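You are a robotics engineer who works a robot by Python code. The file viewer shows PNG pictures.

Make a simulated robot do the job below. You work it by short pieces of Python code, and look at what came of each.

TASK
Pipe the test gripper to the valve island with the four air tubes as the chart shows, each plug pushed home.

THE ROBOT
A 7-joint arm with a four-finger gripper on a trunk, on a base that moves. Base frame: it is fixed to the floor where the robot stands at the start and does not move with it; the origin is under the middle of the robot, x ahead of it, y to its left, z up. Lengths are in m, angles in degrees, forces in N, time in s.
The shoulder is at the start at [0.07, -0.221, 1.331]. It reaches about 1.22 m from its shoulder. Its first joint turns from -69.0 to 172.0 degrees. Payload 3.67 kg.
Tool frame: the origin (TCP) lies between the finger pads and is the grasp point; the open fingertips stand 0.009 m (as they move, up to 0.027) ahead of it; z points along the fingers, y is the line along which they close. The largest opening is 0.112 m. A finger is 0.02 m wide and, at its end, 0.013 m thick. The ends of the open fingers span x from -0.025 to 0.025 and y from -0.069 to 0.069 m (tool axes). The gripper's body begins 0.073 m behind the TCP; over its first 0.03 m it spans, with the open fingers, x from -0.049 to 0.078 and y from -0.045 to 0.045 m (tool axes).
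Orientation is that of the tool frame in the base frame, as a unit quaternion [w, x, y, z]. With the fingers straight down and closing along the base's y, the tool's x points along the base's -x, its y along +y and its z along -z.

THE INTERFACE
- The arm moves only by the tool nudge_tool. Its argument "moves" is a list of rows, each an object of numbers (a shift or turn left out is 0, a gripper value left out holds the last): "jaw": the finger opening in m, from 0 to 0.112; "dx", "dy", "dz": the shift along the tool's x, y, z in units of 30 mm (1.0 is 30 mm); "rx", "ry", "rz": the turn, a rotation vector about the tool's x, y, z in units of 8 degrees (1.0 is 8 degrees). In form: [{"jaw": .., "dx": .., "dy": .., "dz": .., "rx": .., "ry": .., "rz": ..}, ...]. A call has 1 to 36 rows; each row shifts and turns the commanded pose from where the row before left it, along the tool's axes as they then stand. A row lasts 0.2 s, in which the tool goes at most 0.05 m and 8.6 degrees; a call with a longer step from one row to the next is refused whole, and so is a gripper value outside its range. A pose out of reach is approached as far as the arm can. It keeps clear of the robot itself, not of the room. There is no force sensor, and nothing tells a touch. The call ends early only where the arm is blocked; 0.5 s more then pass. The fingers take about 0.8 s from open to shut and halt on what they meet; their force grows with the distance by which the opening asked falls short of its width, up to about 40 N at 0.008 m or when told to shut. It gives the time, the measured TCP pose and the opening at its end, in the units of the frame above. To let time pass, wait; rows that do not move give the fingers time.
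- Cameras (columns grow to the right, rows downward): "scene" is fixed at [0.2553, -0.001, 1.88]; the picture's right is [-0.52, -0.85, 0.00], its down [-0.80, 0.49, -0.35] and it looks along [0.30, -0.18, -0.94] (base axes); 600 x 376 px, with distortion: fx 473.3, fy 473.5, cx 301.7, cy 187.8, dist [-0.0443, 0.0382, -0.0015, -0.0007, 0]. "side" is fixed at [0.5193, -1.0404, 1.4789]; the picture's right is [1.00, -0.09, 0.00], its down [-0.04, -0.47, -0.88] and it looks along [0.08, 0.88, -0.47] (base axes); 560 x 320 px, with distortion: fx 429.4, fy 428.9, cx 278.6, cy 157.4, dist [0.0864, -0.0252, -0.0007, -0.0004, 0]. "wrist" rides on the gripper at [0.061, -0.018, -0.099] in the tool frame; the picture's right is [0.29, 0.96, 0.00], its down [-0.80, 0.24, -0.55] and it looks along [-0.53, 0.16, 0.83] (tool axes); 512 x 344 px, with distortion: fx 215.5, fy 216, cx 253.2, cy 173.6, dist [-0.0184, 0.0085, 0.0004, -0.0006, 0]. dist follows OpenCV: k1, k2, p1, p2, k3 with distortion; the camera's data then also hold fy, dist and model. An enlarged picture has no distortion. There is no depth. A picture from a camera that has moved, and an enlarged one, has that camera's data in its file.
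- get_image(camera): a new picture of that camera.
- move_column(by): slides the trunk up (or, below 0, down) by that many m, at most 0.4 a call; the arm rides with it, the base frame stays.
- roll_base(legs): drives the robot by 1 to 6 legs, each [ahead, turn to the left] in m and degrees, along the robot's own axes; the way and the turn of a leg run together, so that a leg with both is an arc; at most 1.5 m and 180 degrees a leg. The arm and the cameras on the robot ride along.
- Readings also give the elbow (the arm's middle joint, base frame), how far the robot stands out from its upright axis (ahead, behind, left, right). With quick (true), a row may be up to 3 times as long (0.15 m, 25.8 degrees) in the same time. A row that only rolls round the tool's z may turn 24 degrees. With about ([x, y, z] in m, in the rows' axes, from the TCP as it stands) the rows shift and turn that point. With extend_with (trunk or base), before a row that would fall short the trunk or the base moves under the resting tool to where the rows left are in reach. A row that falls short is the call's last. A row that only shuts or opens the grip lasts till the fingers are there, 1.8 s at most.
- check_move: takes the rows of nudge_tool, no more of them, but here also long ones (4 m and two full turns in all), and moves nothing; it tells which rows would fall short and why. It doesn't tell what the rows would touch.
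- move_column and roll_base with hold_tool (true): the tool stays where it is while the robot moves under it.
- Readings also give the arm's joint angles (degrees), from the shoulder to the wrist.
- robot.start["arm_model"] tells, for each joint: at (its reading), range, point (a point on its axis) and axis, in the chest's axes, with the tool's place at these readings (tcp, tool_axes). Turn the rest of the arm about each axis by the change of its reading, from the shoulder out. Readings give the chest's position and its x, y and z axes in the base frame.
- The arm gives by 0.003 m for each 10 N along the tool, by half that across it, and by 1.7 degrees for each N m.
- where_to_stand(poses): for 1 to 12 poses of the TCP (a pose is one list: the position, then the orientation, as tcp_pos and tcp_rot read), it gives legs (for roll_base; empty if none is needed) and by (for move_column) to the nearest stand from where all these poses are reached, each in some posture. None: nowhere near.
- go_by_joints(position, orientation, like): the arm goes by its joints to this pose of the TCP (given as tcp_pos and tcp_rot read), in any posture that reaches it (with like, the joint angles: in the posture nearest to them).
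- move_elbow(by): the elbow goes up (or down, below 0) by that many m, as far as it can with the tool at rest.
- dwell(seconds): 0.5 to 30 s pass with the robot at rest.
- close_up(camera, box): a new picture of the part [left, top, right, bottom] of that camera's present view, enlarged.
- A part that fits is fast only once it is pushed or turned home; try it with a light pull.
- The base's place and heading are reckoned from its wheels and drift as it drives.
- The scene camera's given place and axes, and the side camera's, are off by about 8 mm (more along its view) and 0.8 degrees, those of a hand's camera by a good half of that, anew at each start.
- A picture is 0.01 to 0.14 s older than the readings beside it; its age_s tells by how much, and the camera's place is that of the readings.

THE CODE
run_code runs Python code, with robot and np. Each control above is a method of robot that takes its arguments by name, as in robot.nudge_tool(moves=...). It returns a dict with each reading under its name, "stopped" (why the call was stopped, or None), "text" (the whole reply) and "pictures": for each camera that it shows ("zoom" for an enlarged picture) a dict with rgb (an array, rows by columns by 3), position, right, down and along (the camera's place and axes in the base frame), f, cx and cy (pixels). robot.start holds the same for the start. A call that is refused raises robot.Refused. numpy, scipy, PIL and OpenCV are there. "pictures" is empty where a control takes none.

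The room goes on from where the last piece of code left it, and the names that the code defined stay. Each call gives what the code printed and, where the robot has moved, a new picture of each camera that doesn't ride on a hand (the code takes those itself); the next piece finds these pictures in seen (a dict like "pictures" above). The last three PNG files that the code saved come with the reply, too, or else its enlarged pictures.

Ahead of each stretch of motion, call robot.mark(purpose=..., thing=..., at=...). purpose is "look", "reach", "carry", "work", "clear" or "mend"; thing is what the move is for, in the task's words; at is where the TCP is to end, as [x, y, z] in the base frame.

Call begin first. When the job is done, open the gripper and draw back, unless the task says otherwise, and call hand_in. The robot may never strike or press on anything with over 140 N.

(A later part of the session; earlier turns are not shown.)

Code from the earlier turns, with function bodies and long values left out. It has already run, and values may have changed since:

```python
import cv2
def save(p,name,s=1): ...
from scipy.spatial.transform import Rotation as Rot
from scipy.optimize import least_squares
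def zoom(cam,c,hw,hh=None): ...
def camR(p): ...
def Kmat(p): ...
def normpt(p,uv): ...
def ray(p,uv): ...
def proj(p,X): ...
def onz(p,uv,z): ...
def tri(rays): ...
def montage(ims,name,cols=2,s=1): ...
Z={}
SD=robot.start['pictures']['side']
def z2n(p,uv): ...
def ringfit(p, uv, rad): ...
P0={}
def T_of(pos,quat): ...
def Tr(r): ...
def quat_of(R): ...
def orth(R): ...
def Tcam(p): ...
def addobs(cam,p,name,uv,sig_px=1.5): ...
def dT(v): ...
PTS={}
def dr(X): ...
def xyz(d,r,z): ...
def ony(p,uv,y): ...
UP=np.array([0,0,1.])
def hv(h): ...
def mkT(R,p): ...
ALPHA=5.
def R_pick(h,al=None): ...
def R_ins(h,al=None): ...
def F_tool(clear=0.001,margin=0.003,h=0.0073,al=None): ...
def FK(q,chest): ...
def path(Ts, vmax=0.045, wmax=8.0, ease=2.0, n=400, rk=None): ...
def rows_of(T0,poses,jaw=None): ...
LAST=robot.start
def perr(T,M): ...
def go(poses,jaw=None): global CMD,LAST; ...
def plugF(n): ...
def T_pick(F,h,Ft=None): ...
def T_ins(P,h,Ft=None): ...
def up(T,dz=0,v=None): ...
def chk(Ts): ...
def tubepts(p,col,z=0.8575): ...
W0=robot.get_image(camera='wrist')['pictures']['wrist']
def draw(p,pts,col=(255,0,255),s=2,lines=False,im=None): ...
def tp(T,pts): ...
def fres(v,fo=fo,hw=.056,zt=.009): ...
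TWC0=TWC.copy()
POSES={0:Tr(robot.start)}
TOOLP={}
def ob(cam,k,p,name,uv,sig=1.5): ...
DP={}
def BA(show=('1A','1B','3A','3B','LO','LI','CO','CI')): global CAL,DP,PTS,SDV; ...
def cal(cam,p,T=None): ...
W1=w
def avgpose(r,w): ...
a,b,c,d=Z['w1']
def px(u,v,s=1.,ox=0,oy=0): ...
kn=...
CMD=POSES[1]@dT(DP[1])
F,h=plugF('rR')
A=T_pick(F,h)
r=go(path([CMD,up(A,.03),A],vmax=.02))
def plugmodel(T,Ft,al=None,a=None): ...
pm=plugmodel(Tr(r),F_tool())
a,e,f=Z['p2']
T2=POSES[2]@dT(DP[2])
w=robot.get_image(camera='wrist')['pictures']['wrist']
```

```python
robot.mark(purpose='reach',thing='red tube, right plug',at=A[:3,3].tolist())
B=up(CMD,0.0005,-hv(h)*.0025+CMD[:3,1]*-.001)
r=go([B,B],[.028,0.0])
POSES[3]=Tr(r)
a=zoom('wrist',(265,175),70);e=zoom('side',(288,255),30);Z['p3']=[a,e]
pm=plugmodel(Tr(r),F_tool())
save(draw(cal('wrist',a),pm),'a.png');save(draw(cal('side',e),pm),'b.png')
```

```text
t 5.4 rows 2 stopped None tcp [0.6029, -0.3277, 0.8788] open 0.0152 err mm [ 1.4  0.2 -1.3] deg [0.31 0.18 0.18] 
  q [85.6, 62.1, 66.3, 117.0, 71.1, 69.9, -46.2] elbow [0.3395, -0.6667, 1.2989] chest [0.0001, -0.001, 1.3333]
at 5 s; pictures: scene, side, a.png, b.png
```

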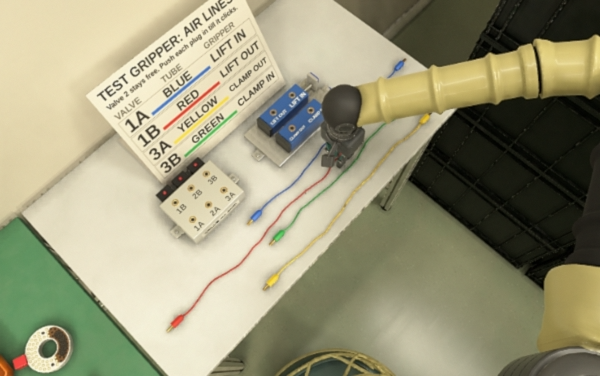

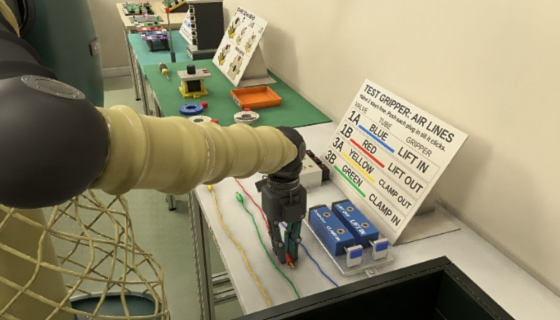

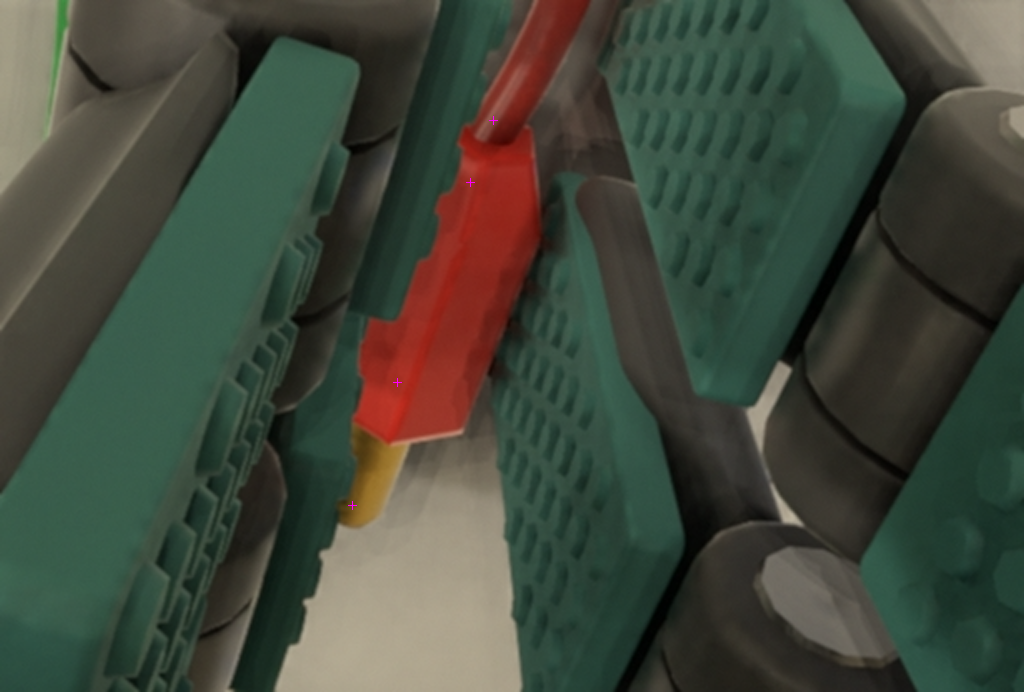

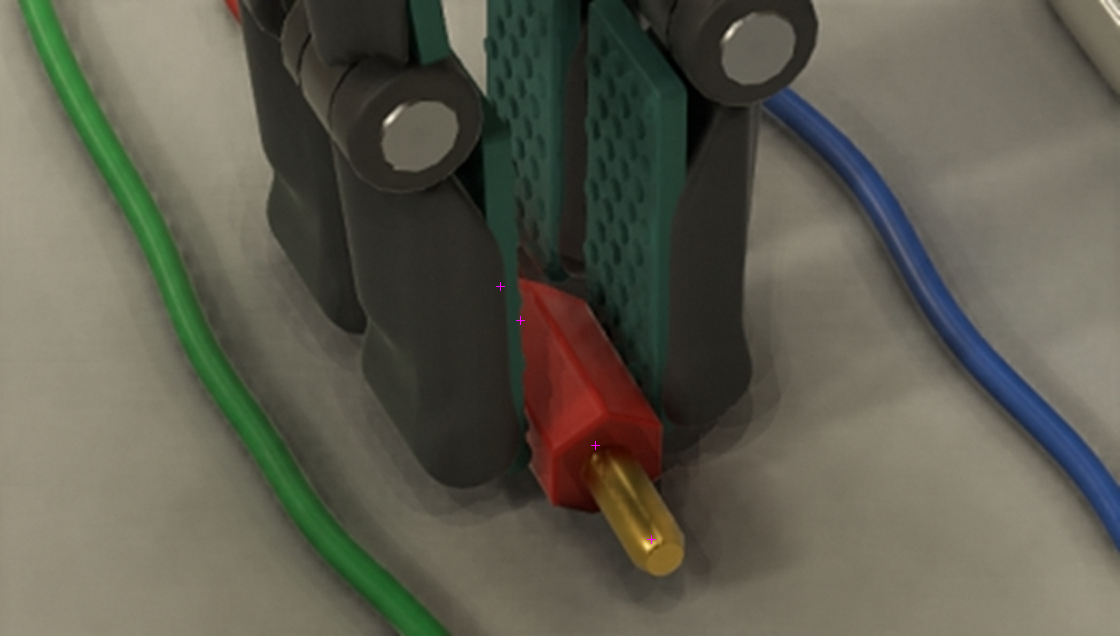

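```python
ed=(PTS['1B']-PTS['1A']+PTS['3B']-PTS['3A']+PTS['LO']-PTS['CO']+PTS['LI']-PTS['CI']);ed[2]=0;ed/=np.linalg.norm(ed);er=np.array([ed[1],-ed[0],0]);HD=np.degrees(np.arctan2(ed[1],ed[0]));print('heading',HD)
for n in ['1A','1B','3A','3B','LO','LI','CO','CI','bLtail','gLtail','yLtail','rLtail']: print(n,dr(PTS[n]))
ZTAB=0.8493
def boxpts(x,y,z,n=4): return np.array([[a,b,c] for a in np.linspace(*x,n) for b in np.linspace(*y,n) for c in np.linspace(*z,n)])
HANDP=np.vstack([boxpts((-.025,.025),(-.021,.021),(0,.027)),boxpts((-.027,.027),(-.031,.031),(-.07,-.012)),boxpts((-.031,.031),(-.046,.046),(-.14,-.065)),boxpts((-.05,-.03),(-.02,.02),(-.135,-.073)),boxpts((.04,.085),(-.04,.005),(-.125,-.085)),
   np.array([0,0,-.2215])+.05*np.array([v/np.linalg.norm(v) for v in boxpts((-1,1),(-1,1),(-1,1))])])
def obstacles(plugged=()):
    a=dr(PTS['1A']);b=dr(PTS['3B']);c=dr(PTS['CO']);d=dr(PTS['LI'])
    O={'table':([.35,-.12,.8],[.93,.83,ZTAB]),'island':([a[0]-.034,a[1]-.03,.8],[b[0]+.055,b[1]+.03,a[2]]),'cyl':([c[0]-.028,c[1]-.045,.8],[d[0]+.02,d[1]+.085,c[2]]),'crate':([-.2,.91,0],[.5,1.4,1.25])}
    for n in plugged:
        p=dr(PTS[n]);O[n]=(p+[-.008,-.008,0],p+[.008,.008,.03])
    return O
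def clearance(poses,plugged=(),Ft=None):
    out={}
    P=HANDP if Ft is None else np.vstack([HANDP,plugmodel(np.eye(4),Ft)])
    for i,T in enumerate(poses):
        X=tp(T,P);Q=np.c_[X@ed,X@er,X[:,2]]
        for n,(lo,hi) in obstacles(plugged).items():
            q=np.maximum(np.array(lo)-Q,Q-np.array(hi));dd=np.linalg.norm(np.maximum(q,0),axis=1)+np.minimum(q.max(1),0)
            out.setdefault(n,[]).append(dd.min())
        out.setdefault('chart',[]).append((-((Q[:,0]-.715)*.86-(Q[:,2]-.85)*.51)).min())
    for n,v in out.items():
        if min(v)<.04: print(' ',n,np.round(np.array(v)*1000).astype(int).tolist())
def slerpT(A,B,s,p=None):
    R=A[:3,:3]@Rot.from_rotvec(s*Rot.from_matrix(A[:3,:3].T@B[:3,:3]).as_rotvec()).as_matrix()
    return mkT(R,A[:3,3]*(1-s)+B[:3,3]*s if p is None else p)
def carry(T0,Tend,zc=.985):
    p1=T0[:3,3].copy();p1[2]=zc-.02;p2=Tend[:3,3].copy();p2[2]=zc
    return path([T0,slerpT(T0,Tend,.12,p1),slerpT(T0,Tend,.92,p2),Tend])
FT=F_tool()+[-.0005,0,.0005]
B=T_ins(PTS['LO'],HD,FT);H=up(B,.016+.010)
CMD=slerpT(CMD,Tr(LAST),.5)
ps=carry(CMD,H,1.0);clearance(ps,Ft=FT);print(len(ps),[round(T[2,3],3) for T in ps]);chk(ps)
```

```text
heading 16.099761050999852
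1A [0.6095 0.1394 0.8993]
1B [0.6655 0.1392 0.8993]
3A [0.6098 0.2314 0.8992]
3B [0.6659 0.2313 0.8993]
LO [0.6668 0.4435 0.8987]
LI [0.6669 0.5078 0.8987]
CO [0.6065 0.4436 0.8986]
CI [0.6069 0.5075 0.8986]
bLtail [0.53   0.2621 0.8558]
gLtail [0.4598 0.2624 0.8558]
yLtail [0.4022 0.1837 0.8559]
rLtail [ 0.4859 -0.0137  0.8556]
  table [12, 39, 60, 73, 82, 88, 91, 93, 93, 93, 93, 92, 91, 89, 85, 77, 66, 59]
  cyl [59, 63, 56, 57, 60, 60, 60, 53, 47, 44, 44, 43, 42, 39, 35, 28, 17, 10]
18 [np.float64(0.89), np.float64(0.917), np.float64(0.94), np.float64(0.956), np.float64(0.968), np.float64(0.977), np.float64(0.983), np.float64(0.987), np.float64(0.989), np.float64(0.991), np.float64(0.992), np.float64(0.992), np.float64(0.991), np.float64(0.988), np.float64(0.983), np.float64(0.975), np.float64(0.963), np.float64(0.955)]
every row is in reach
at 5 s; pictures: scene, side
```

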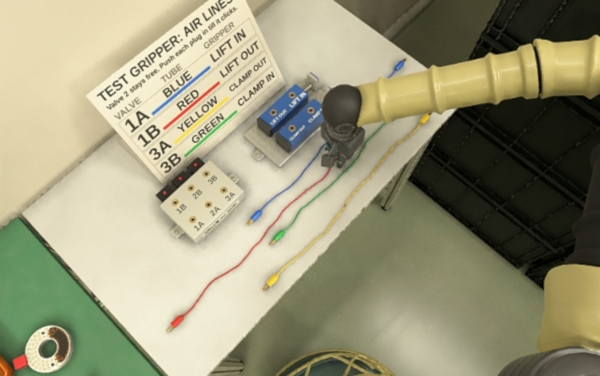

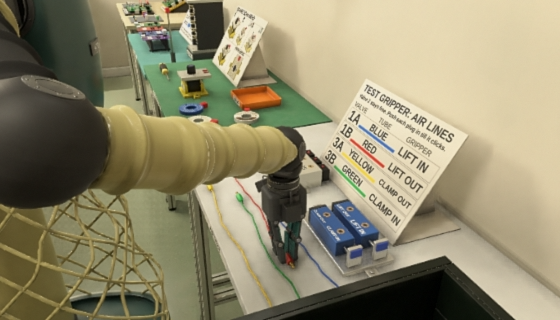

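```python
robot.mark(purpose='carry',thing='red tube plug to LIFT OUT',at=B[:3,3].tolist())
r=go(ps)
POSES[4]=Tr(r)
w=robot.get_image(camera='wrist')['pictures']['wrist'];W4=w;print(perr(*avgpose(LAST,w)))
def look(n,Ft,k):
    c=proj(cal('side',SD),PTS[n]+[0,0,.015])[0]
    a=zoom('wrist',(260,190),60);e=zoom('side',c,30);Z[k]=[a,e]
    pm=plugmodel(Tr(LAST),Ft)
    i=draw(cal('wrist',a),pm);save(draw(cal('wrist',a),[PTS[n]],(0,255,255),im=i),'a.png')
    i=draw(cal('side',e),pm);save(draw(cal('side',e),[PTS[n]],(0,255,255),im=i),'b.png')
look('LO',FT,'p4')
save(draw(cal('wrist',w),[PTS[n] for n in P0]),'c.png')
```

```text
t 9.5 rows 18 stopped None tcp [0.7437, -0.2495, 0.9537] open 0.0152 err mm [ 2.4 -1.9 -1.8] deg [ 0.06 -0.16 -0.31] 
  q [30.8, 61.1, 116.2, 116.4, -44.3, 37.3, 104.3] elbow [0.2284, -0.6611, 1.0975] chest [0.001, -0.0003, 1.3293]
(array([-0.1114, -1.0329,  0.7837]), array([-0.1352, -0.0138,  0.0537]))
at 9 s; pictures: scene, side, a.png, b.png, c.png
```

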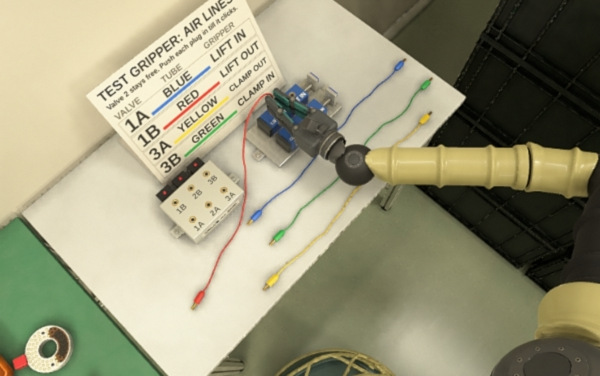

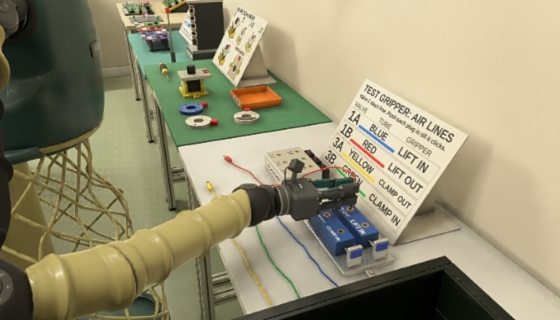

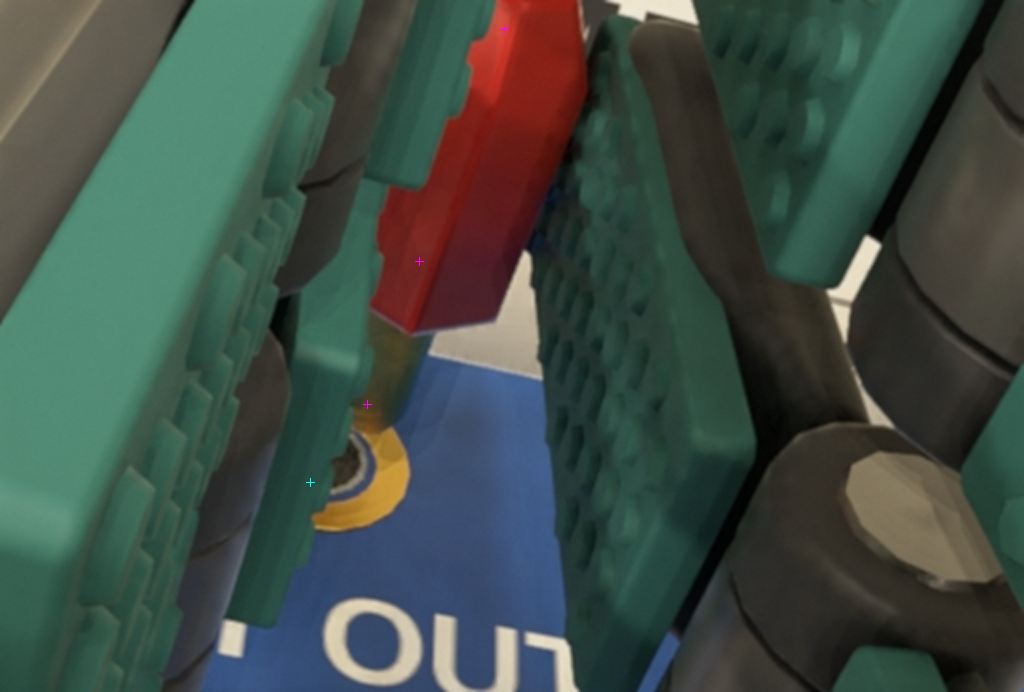

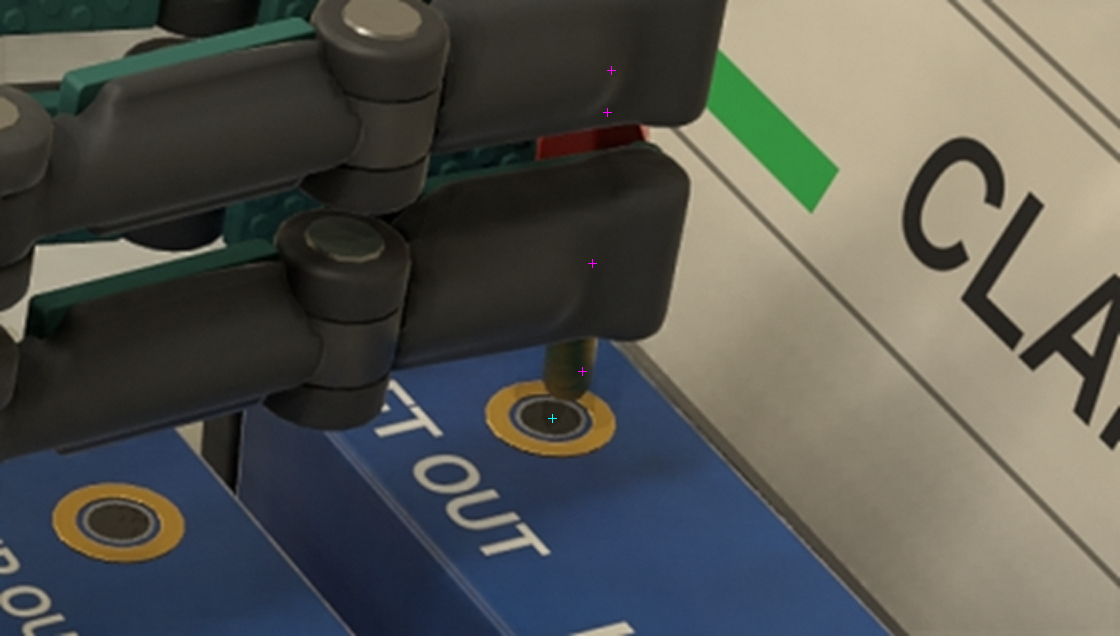

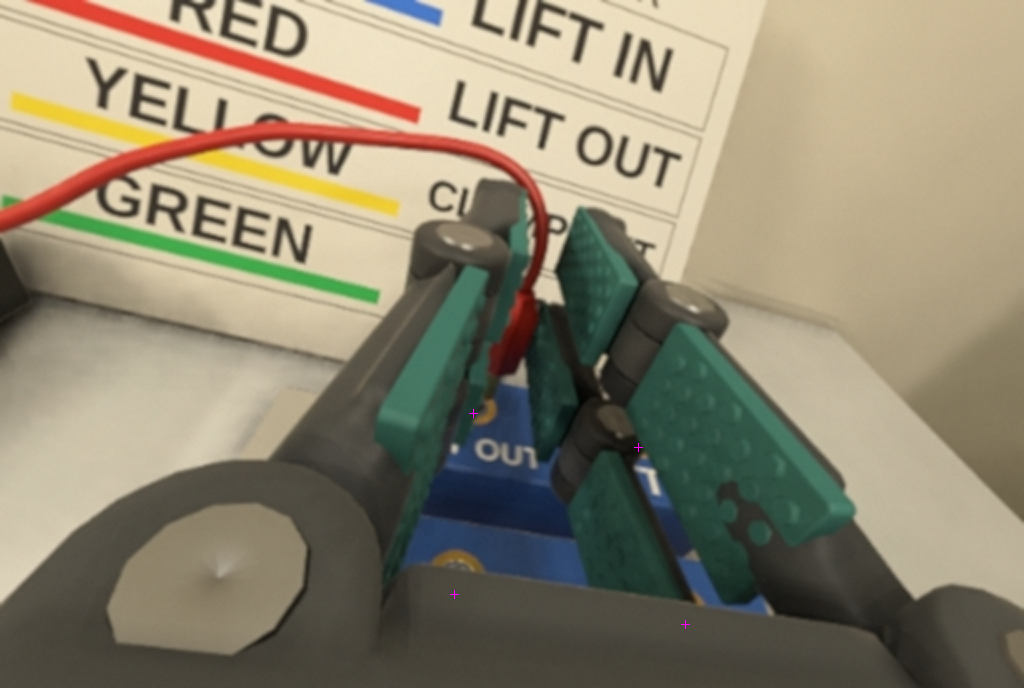

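```python
def plugframe(F,a,u):
    a=a/np.linalg.norm(a);u=u-a*(u@a);u/=np.linalg.norm(u);return mkT(np.array([a,np.cross(u,a),u]).T,F)   # x stem direction, z ridge
DIM=dict(ls=.016,lh=.022,lt=.006,R=.0078,Rt=.0048,rs=.003)
def hexpt(k,where,D=None):
    D=D or DIM;x,R={'f':(0,D['R']),'s':(-D['lh'],D['R']),'t':(-D['lh']-D['lt'],D['Rt'])}[where]
    return np.array([x,R*np.sin(np.radians(60*k)),R*np.cos(np.radians(60*k))])
a2,e2,f2=Z['p2'];T2=POSES[2]@dT(DP[2]);ca=cal('wrist',a2,T2);ce=cal('side',e2)
# plug y = up x stem = deep side here
pts=[(ca,(0,'f'),(392,408)),(ca,(1,'f'),(465,398)),(ca,(-1,'f'),(321,361)),(ca,(1,'s'),(543,196)),(ca,(-1,'s'),(388,152)),(ca,(0,'t'),(490,112)),(ca,(1,'t'),(536,111)),(ca,(2,'t'),(531,82)),(ca,(-1,'t'),(441,85)),(ca,(-2,'t'),(441,61)),
 (ce,(0,'f'),(602,413)),(ce,(1,'f'),(657,424)),(ce,(2,'f'),(657,472)),(ce,(-1,'f'),(549,453)),(ce,(-2,'f'),(550,503)),(ce,(1,'s'),(583,302)),(ce,'tip',(660,560)),(ce,'F',(603,465))]
def pr(x):
    D=dict(DIM);D.update(ls=x[6],lh=x[7],lt=x[8],R=x[9],Rt=x[10]);Tp=plugframe(F,hv(h),UP)@dT(x[:6]);r=[]
    for c,k,uv in pts:
        P=np.array([D['ls'],0,0]) if k=='tip' else np.zeros(3) if k=='F' else hexpt(*k,D)
        r+=list(proj(c,tp(Tp,P))[0]*2+.5-uv)
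    return np.array(r)
s=least_squares(pr,[0]*6+[.016,.022,.006,.0078,.0048],x_scale=.001);print(s.x[:3]*1000,np.degrees(s.x[3:6]),s.x[6:]*1000,np.round(s.fun))
Tp=plugframe(F,hv(h),UP)@dT(s.x[:6]);print(Tp)
a=zoom('wrist',(245,200),30);save(a,'a.png',2);Z['p4b']=a
e=Z['p4'][1];im=(255*(e['rgb']/255.)**.55).astype(np.uint8);save(im[140:250,220:340],'b.png',8)
```

```text
[-0.0082  0.5537 -1.6986] [ 0.2743 -0.5556  0.2075] [16.441  21.6794  6.0814  7.437   4.3208] [-2. -1. -2. -2. -1.  1.  1. -2. -2.  1. -1.  1. -1. -0.  2.  2.  1.  1.  2. -2.  2. -1.  0. -1. -1.  2.  1. -1. -0.  1. -1.  0.  2. -1.  0. -1.]
[[ 0.2776  0.9607 -0.0073  0.6119]
 [-0.9606  0.2777  0.008  -0.3589]
 [ 0.0097  0.0048  0.9999  0.8551]
 [ 0.      0.      0.      1.    ]]
at 9 s; pictures: a.png, b.png
```

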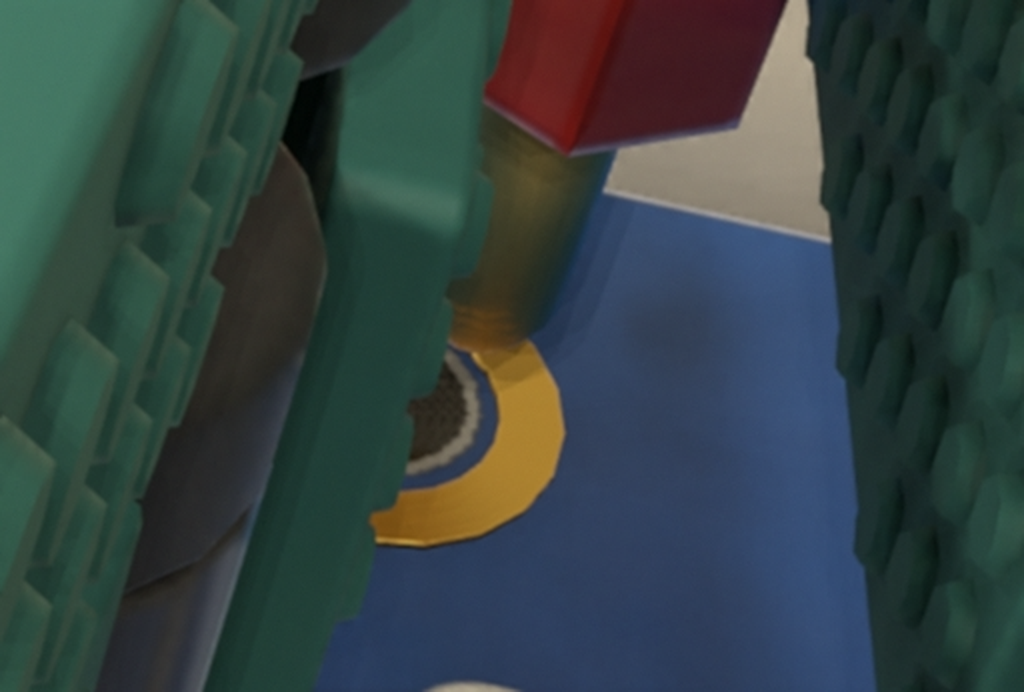

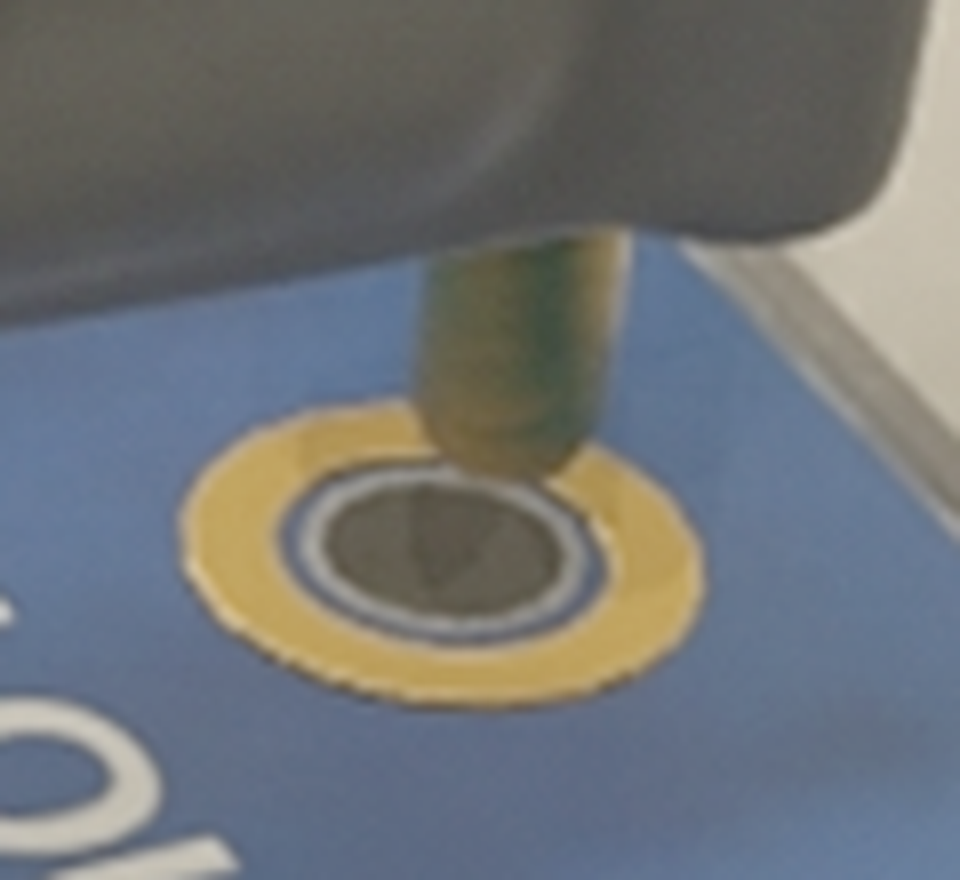

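```python
from scipy.spatial import ConvexHull
DIM=dict(ls=.0164,lh=.0217,lt=.0061,R=.00744,Rt=.0043,rs=.003)
ang=np.linspace(0,2*np.pi,48,endpoint=False);CIRC=np.c_[np.cos(ang),np.sin(ang)]
def stempts():
    return np.vstack([np.c_[np.full(48,x),CIRC*r] for x,r in ((0,DIM['rs']),(DIM['ls']-.002,DIM['rs']),(DIM['ls'],.002))])
RING=.0079
def ringpts(P,r=None): return P+np.c_[CIRC*(RING if r is None else r),np.zeros(48)]
def sdist(poly,q):
    E=ConvexHull(poly).equations;return (np.atleast_2d(q)@E[:,:2].T+E[:,2]).max(1)
def hullline(p,X,im,col,s):
    uv=proj(p,X);v=ConvexHull(uv).vertices;draw(p,X[np.r_[v,v[0]]],col,s,True,im)
def Tplug_tool(x):
    # x: F(3) in tool, pitch, yaw, roll
    al=np.radians(ALPHA)
    return plugframe(np.array(x[:3]),np.array([-np.cos(al),0,np.sin(al)]),np.array([-np.sin(al),0,-np.cos(al)]))@dT([0,0,0,x[5],x[3],x[4]])
def fithover(port,T,items,x0=None):
    # items: (camera name, picture, kind, points); kind: ring, stem, centre or a hex corner
    x0=np.r_[F_tool(),0,0,0] if x0 is None else x0
    cams=[cal(c,p,T) for c,p,_,_ in items]
    def res(x):
        Tp=T@Tplug_tool(x[:6]);P=PTS[port]+x[6:9];r=[]
        for (c,_,kind,uv),p in zip(items,cams):
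            sh=x[9:12] if c=='side' else x[12:15] if c=='scene' else 0
            uv=np.atleast_2d(uv);sc=(P-p['position'])@p['along']/p['f']/.00012
            if kind=='ring': r+=list(sdist(proj(p,ringpts(P)+sh),uv)*sc)
            elif kind=='stem': r+=list(sdist(proj(p,tp(Tp,stempts())+sh),uv)*sc)
            elif kind=='centre': r+=list((proj(p,P+sh)-uv)[0]*sc)
            else: r+=list((proj(p,tp(Tp,hexpt(*kind))+sh)-uv)[0]*sc*.7)
        r+=list((x[:6]-x0)/[.003,.0005,.002,.06,.015,.06]);r+=list(x[6:9]/.002);r+=list(x[9:15]/.002)
        return np.array(r)
    s=least_squares(res,np.r_[x0,np.zeros(9)],x_scale=.001,diff_step=None);x=s.x
    Tp=T@Tplug_tool(x[:6]);P=PTS[port]+x[6:9];tip=tp(Tp,[DIM['ls'],0,0])[0]
    def v(x): return dr(tp(T@Tplug_tool(x[:6]),[DIM['ls'],0,0])[0]-PTS[port]-x[6:9])
    J=np.array([(v(x+1e-6*np.eye(15)[i])-v(x))/1e-6 for i in range(15)]).T;C=J@np.linalg.inv(s.jac.T@s.jac)@J.T
    print('F tool',x[:3]*1000,'pitch,yaw,roll',np.degrees(x[3:6]),'port shift',dr(x[6:9])*1000,'side shift',dr(x[9:12])*1000)
    print('tip-port (d,r,z) mm',np.round(v(x)*1000,2),'+-',np.round(np.sqrt(np.diag(C))*1000,2),'axis',dr(Tp[:3,0]),'res',np.round(s.fun,1))
    return dict(x=x,Tp=Tp,P=P,tip=tip,T=T)
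def showfit(fit,cam,p,name,s=2,gam=.7):
    q=cal(cam,p,fit['T']);sh=fit['x'][9:12] if cam=='side' else 0
    im=cv2.resize((255*(p['rgb']/255.)**gam).astype(np.uint8),None,fx=s,fy=s,interpolation=cv2.INTER_CUBIC)
    hullline(q,ringpts(fit['P'])+sh,im,(0,255,255),s);hullline(q,tp(fit['Tp'],stempts())+sh,im,(255,0,255),s)
    draw(q,tp(fit['Tp'],[hexpt(k,w) for k in(-1,0,1) for w in 'fst'])+sh,(255,255,255),s,im=im);save(im,name)
def P2(l,s=2,ox=0,oy=0): return (np.atleast_2d(l)+.5)/s-.5+[ox,oy]
a=Z['p4b'];a0,e=Z['p4']
items=[('wrist',a,'ring',P2([(530,340),(556,385),(565,430),(556,472),(528,508),(484,535),(428,547),(378,543)])),
('wrist',a,'stem',P2([(615,152),(604,195),(578,250),(550,312),(530,336),(500,349),(470,350)])),
('wrist',a,(0,'f'),P2((570,155))),('wrist',a,(1,'f'),P2((738,126))),('wrist',a0,(1,'s'),P2((587,85))),
('side',e,'centre',P2((443,553),8,220,140)),('side',e,'stem',P2([(428,265),(415,395),(632,240),(603,415),(500,481),(545,478),(450,462)],8,220,140))]
fit=fithover('LO',POSES[4],items);showfit(fit,'wrist',a0,'a.png');showfit(fit,'side',e,'b.png')
```

```text
F tool [-28.8905  -0.0658  25.3263] pitch,yaw,roll [-0.9083  0.5402  0.7838] port shift [0.9615 0.0775 2.1483] side shift [-1.5358  0.4328 -1.5701]
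tip-port (d,r,z) mm [0.13 2.6  5.58] +- [0.13 0.09 0.15] axis [-0.013   0.009  -0.9999] res [ 0.6  0.1  0.1 -0.2 -0.4 -0.1  0.2 -0.2  0.2  1.8 -0.1 -1.6  0.6 -0.6 -0.1 -0.1 -1.7  0.6 -1.3  0.5  1.5  0.5 -0.6 -0.5  0.2  1.1 -0.9 -0.3 -0.3
  0.3 -0.2 -0.1 -0.  -0.3  0.6  0.2  0.5  0.1  1.1 -0.7 -0.4 -0.8  0.   0.   0. ]
at 9 s; pictures: a.png, b.png
```

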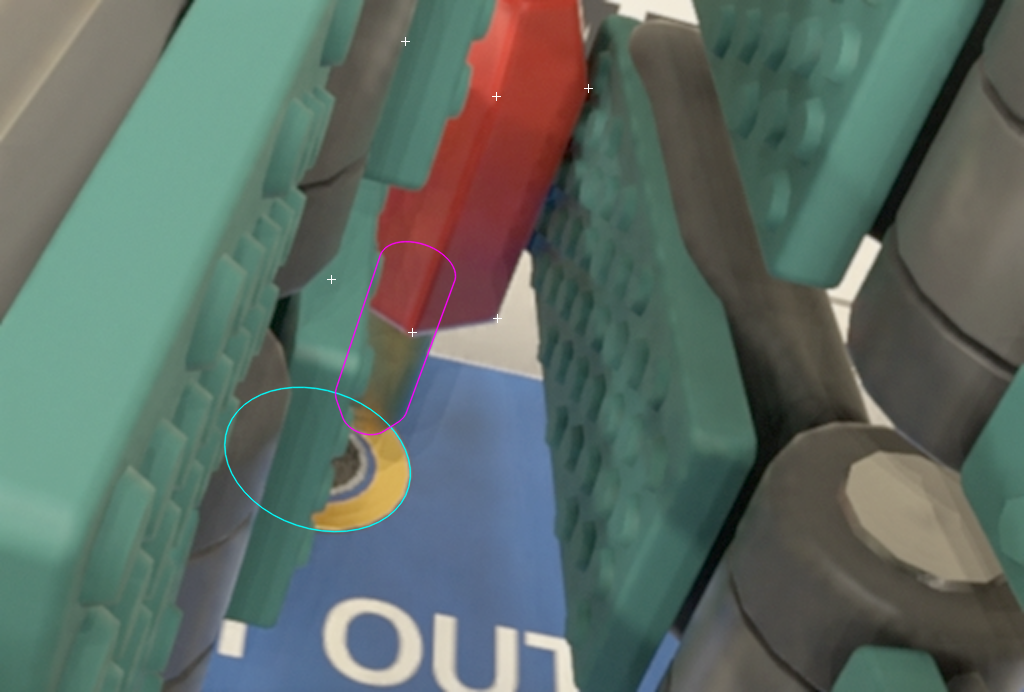

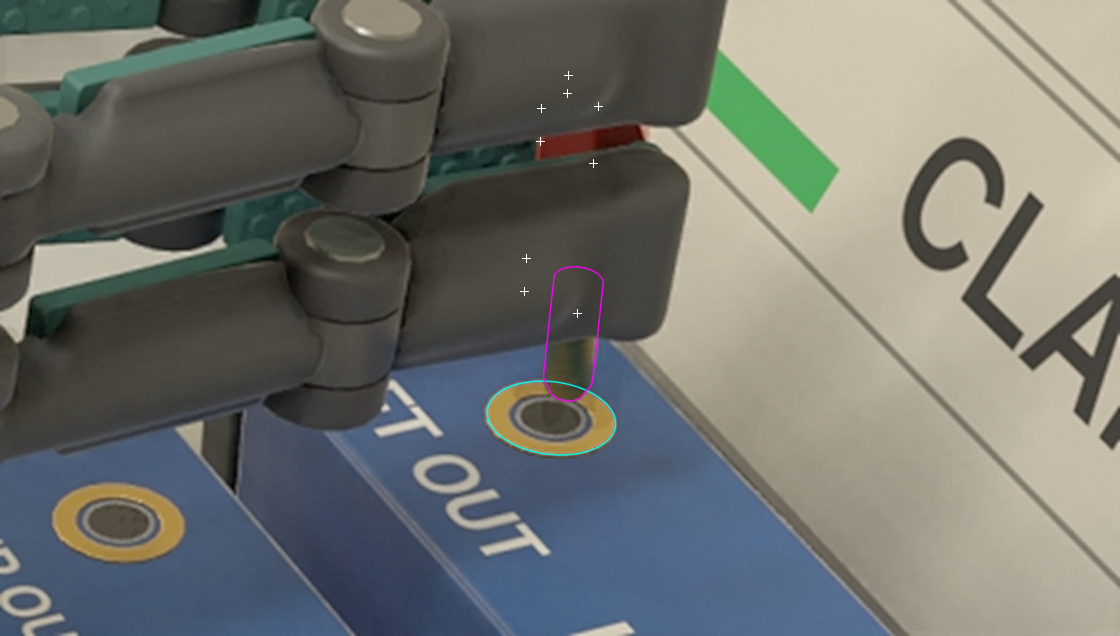

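```python
def shift(T,d=0,r=0,z=0): return up(T,z/1000,(ed*d+er*r)/1000)
robot.mark(purpose='carry',thing='red tube plug to LIFT OUT',at=B[:3,3].tolist())
r=go([shift(CMD,0,-1.8,-1.5),shift(CMD,-.1,-2.6,-4.5)])
POSES[5]=Tr(r);print(dr(POSES[5][:3,3]-POSES[4][:3,3])*1000)
a=zoom('wrist',(250,192),35);e=zoom('side',proj(cal('side',SD),PTS['LO']+[0,0,.005])[0],16);Z['p5']=[a,e]
f5=dict(fit);f5['T']=POSES[5];f5['Tp']=POSES[5]@Tplug_tool(fit['x'][:6])
showfit(f5,'wrist',a,'a.png');showfit(f5,'side',e,'b.png')
```

```text
t 10.5 rows 2 stopped None tcp [0.7419, -0.2475, 0.9476] open 0.0152 err mm [ 1.4 -2.4 -3.4] deg [ 0.05 -0.08 -0.32] 
  q [30.4, 60.8, 116.1, 116.1, -45.1, 37.3, 104.8] elbow [0.2278, -0.6572, 1.0943] chest [0.001, -0.0003, 1.3293]
[-1.1748 -2.4207 -6.1   ]
at 10 s; pictures: scene, side, a.png, b.png
```

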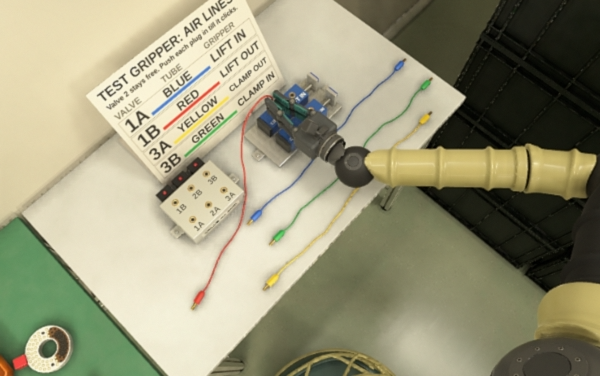

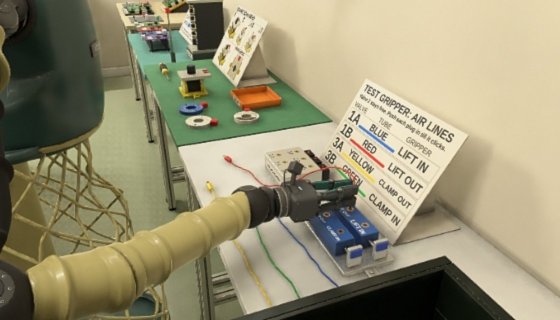

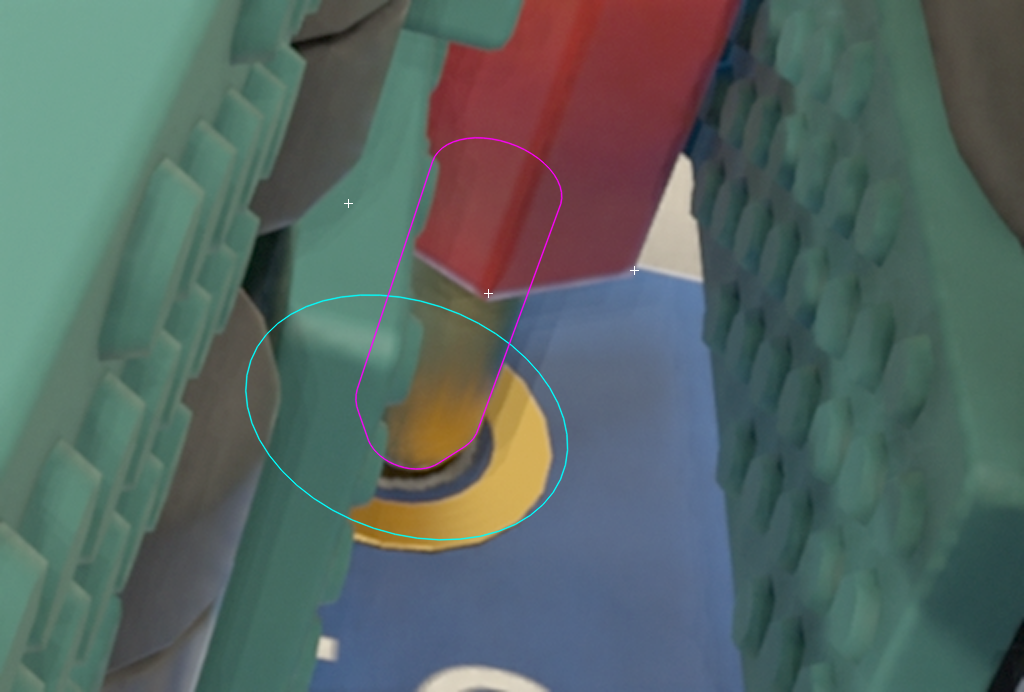

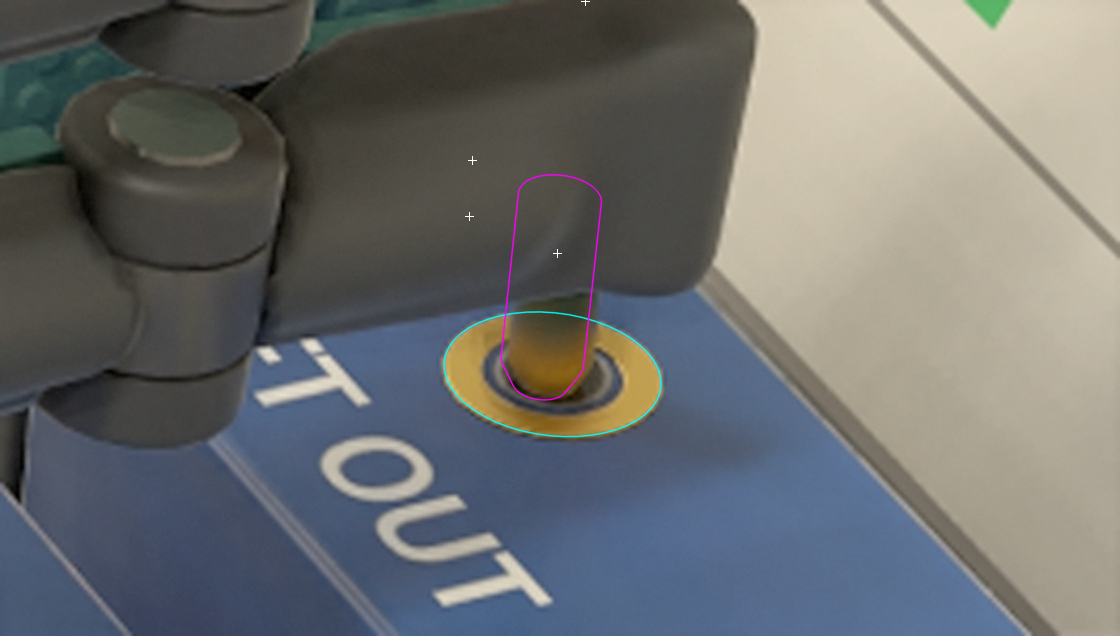

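```python
robot.mark(purpose='work',thing='red tube plug into LIFT OUT',at=shift(CMD,0,0,-19)[:3,3].tolist())
r=go(path([CMD,shift(CMD,0,-.2,-19)],vmax=.006,ease=1))
POSES[6]=Tr(r);print(dr(POSES[6][:3,3]-POSES[5][:3,3])*1000)
a=zoom('wrist',(255,180),50);e=zoom('side',proj(cal('side',SD),PTS['LO']+[0,0,.015])[0],25);Z['p6']=[a,e]
f5=dict(fit);f5['T']=POSES[6];f5['Tp']=POSES[6]@Tplug_tool(fit['x'][:6]);print(dr(f5['Tp'][:3,3]-fit['P'])*1000)
showfit(f5,'wrist',a,'a.png');showfit(f5,'side',e,'b.png')
```

```text
t 11.8 rows 5 stopped None tcp [0.7422, -0.2467, 0.9363] open 0.0152 err mm [ 1.7 -1.8  4.3] deg [ 0.13 -0.73 -0.48] 
  q [29.4, 59.9, 116.2, 114.7, -48.3, 37.2, 106.9] elbow [0.2257, -0.6531, 1.0879] chest [-0.0009, -0.0009, 1.3314]
[  0.5101  -0.6854 -11.3   ]
[-0.017  -0.543   4.8076]
at 12 s; pictures: scene, side, a.png, b.png
```

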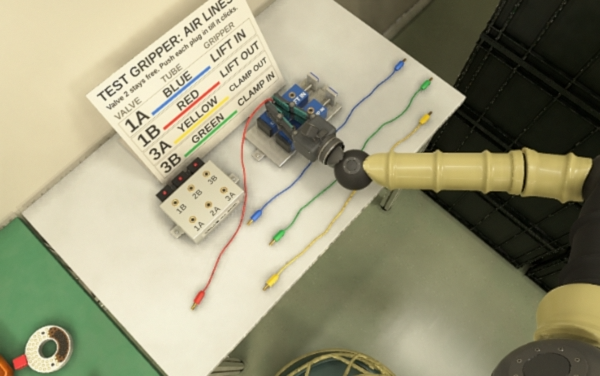

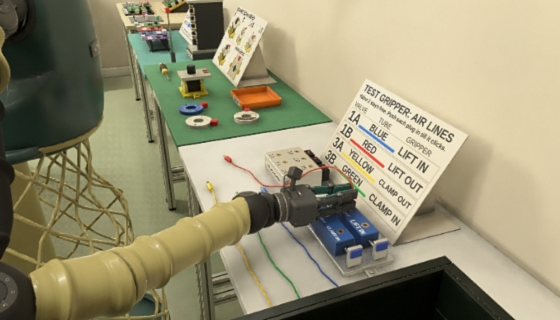

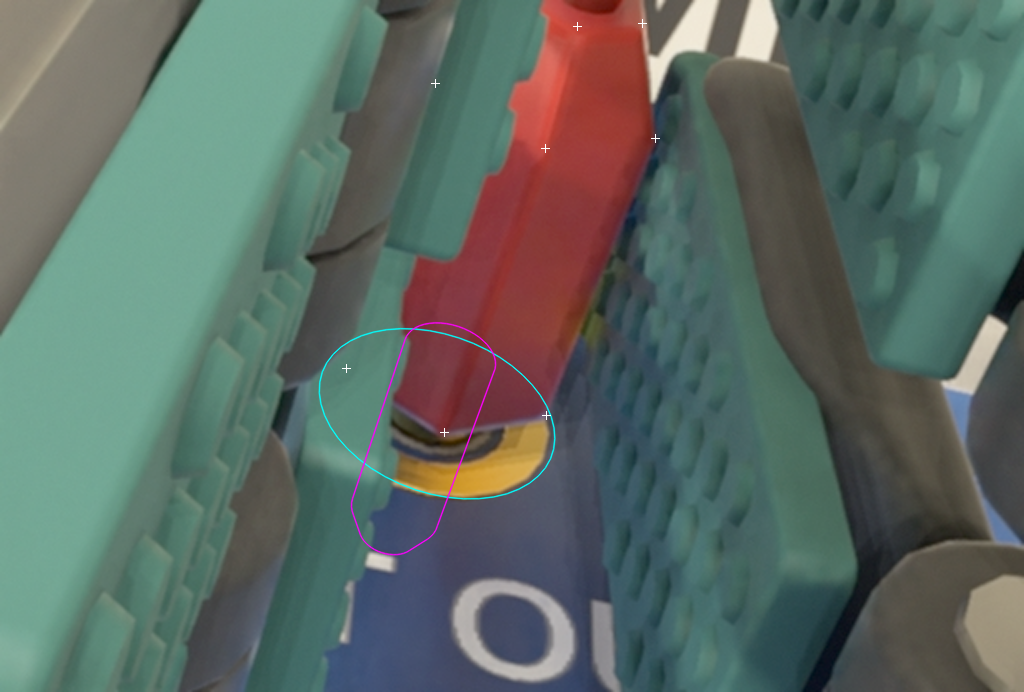

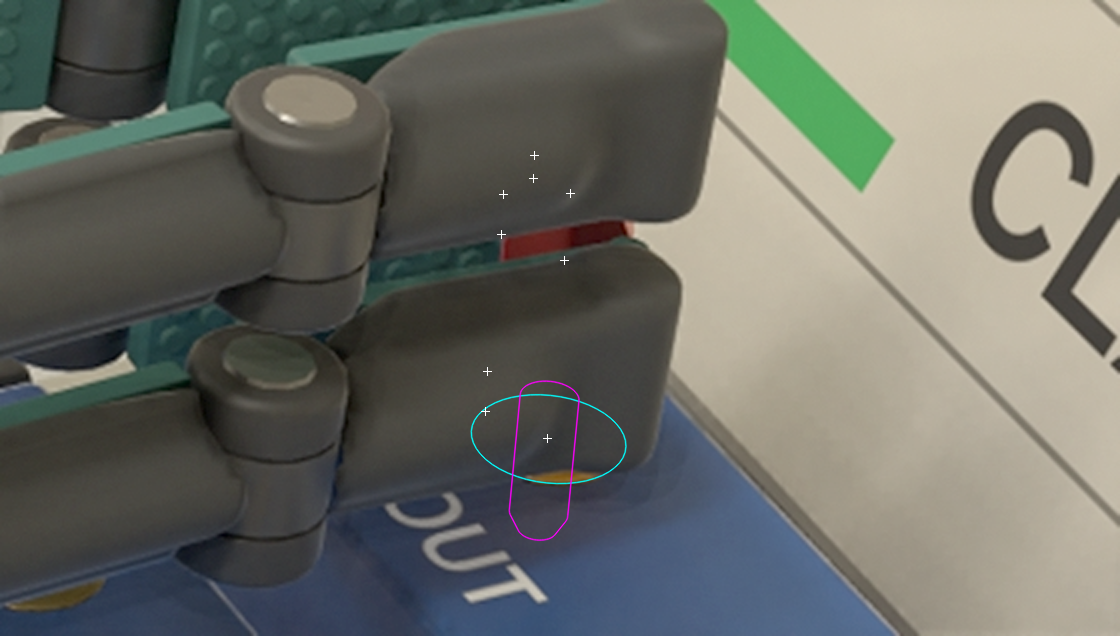

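```python
e=zoom('side',(315,205),55);save((255*(e['rgb']/255.)**.7).astype(np.uint8),'a.png',2)
f=zoom('scene',(305,128),50);save((255*(f['rgb']/255.)**.7).astype(np.uint8),'b.png',2)
X=tp(POSES[6],[[-.049,0,-.073],[-.049,0,-.13],[-.027,0,-.02],[-.027,0,-.07],[-.025,0,.027]]);print([dr(x) for x in X],dr(fit['P']))
print(LAST['text'])
```

```text
[array([0.5682, 0.4423, 0.8929]), array([0.5114, 0.4418, 0.8971]), array([0.6227, 0.4427, 0.9109]), array([0.5729, 0.4423, 0.9146]), array([0.6697, 0.4431, 0.9094])] [0.6678 0.4436 0.9008]
t: 11.8
tcp_pos: [0.7422, -0.2467, 0.9363]
tcp_rot: [-0.092, 0.726, 0.1, 0.674]
opening: 0.0152
joint angles: [29.4, 59.9, 116.2, 114.7, -48.3, 37.2, 106.9]
elbow: [0.2257, -0.6531, 1.0879]
joints allow a turn about the tool's z of: [90.0, -360.0]
trunk travel left (down, up): [-0.779, 0.061]
robot x, y, heading: [-0.0015, -0.0009, 0.0]
stands out: [0.775, 0.28, 0.3, 0.748]
chest position: [-0.0009, -0.0009, 1.3314]
chest axes: [[1.0, -0.0001, 0.0006], [0.0001, 1.0, 0.0004], [-0.0006, -0.0004, 1.0]]
at 12 s; pictures: a.png, b.png
```

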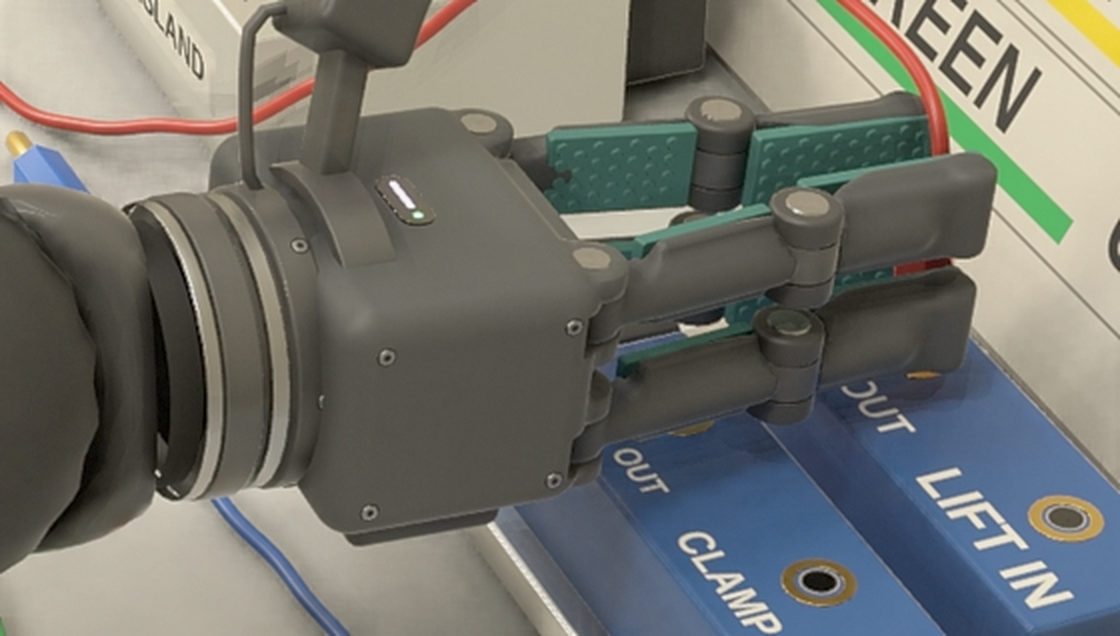

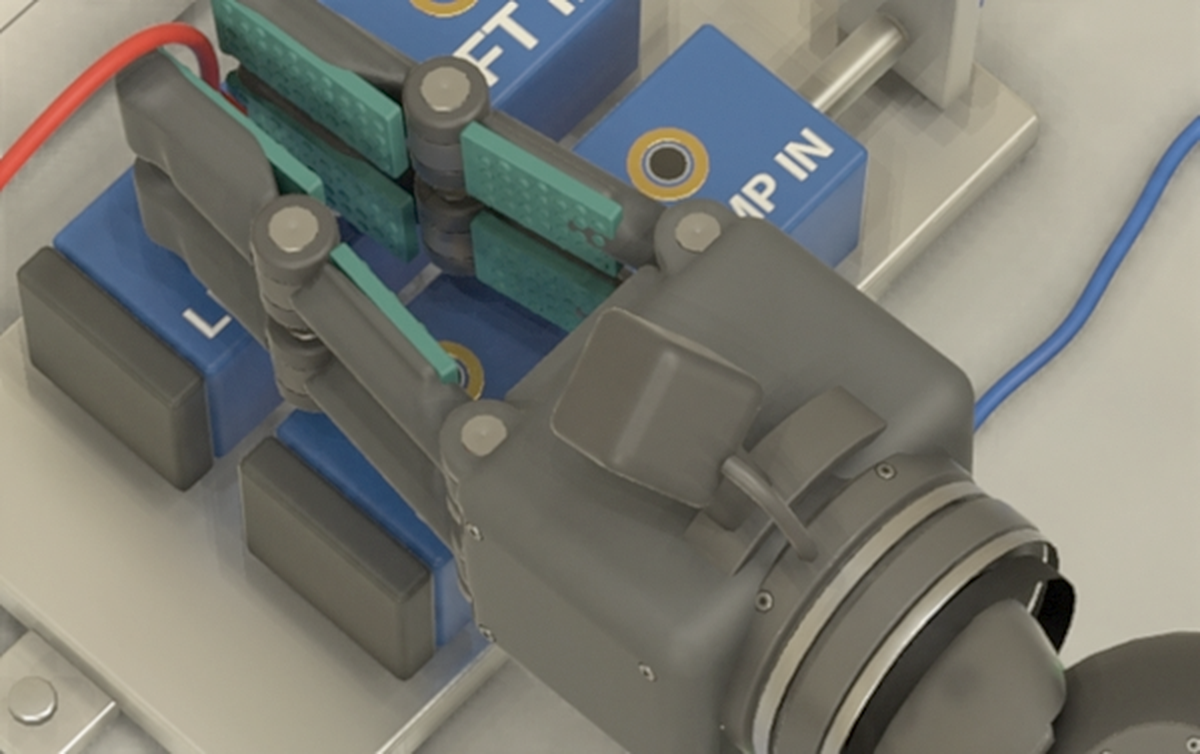

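```python
robot.mark(purpose='work',thing='red tube plug into LIFT OUT',at=shift(CMD,0,0,-4)[:3,3].tolist())
r=go([shift(CMD,0,0,-2),shift(CMD,0,0,-4)])
POSES[7]=Tr(r);print(dr(POSES[7][:3,3]-POSES[5][:3,3])*1000)
def view(port,fit):
    a=zoom('wrist',(255,180),50);e=zoom('side',proj(cal('side',SD),PTS[port]+[0,0,.015])[0],25)
    f5=dict(fit);f5['T']=Tr(LAST);f5['Tp']=f5['T']@Tplug_tool(fit['x'][:6]);print('face - port mm',dr(f5['Tp'][:3,3]-fit['P'])*1000)
    showfit(f5,'wrist',a,'a.png');showfit(f5,'side',e,'b.png');return a,e
Z['p7']=view('LO',fit)
```

```text
t 12.6 rows 2 stopped None tcp [0.7426, -0.2481, 0.9317] open 0.0152 err mm [ 2.1 -3.2  3.7] deg [-0.03 -0.75 -0.63] 
  q [29.2, 59.7, 116.1, 114.4, -48.8, 37.4, 107.0] elbow [0.2275, -0.6555, 1.0851] chest [-0.0007, -0.0011, 1.3313]
[  0.5062   0.7706 -15.9   ]
face - port mm [-0.0345  1.0644  0.1986]
at 13 s; pictures: scene, side, a.png, b.png
```

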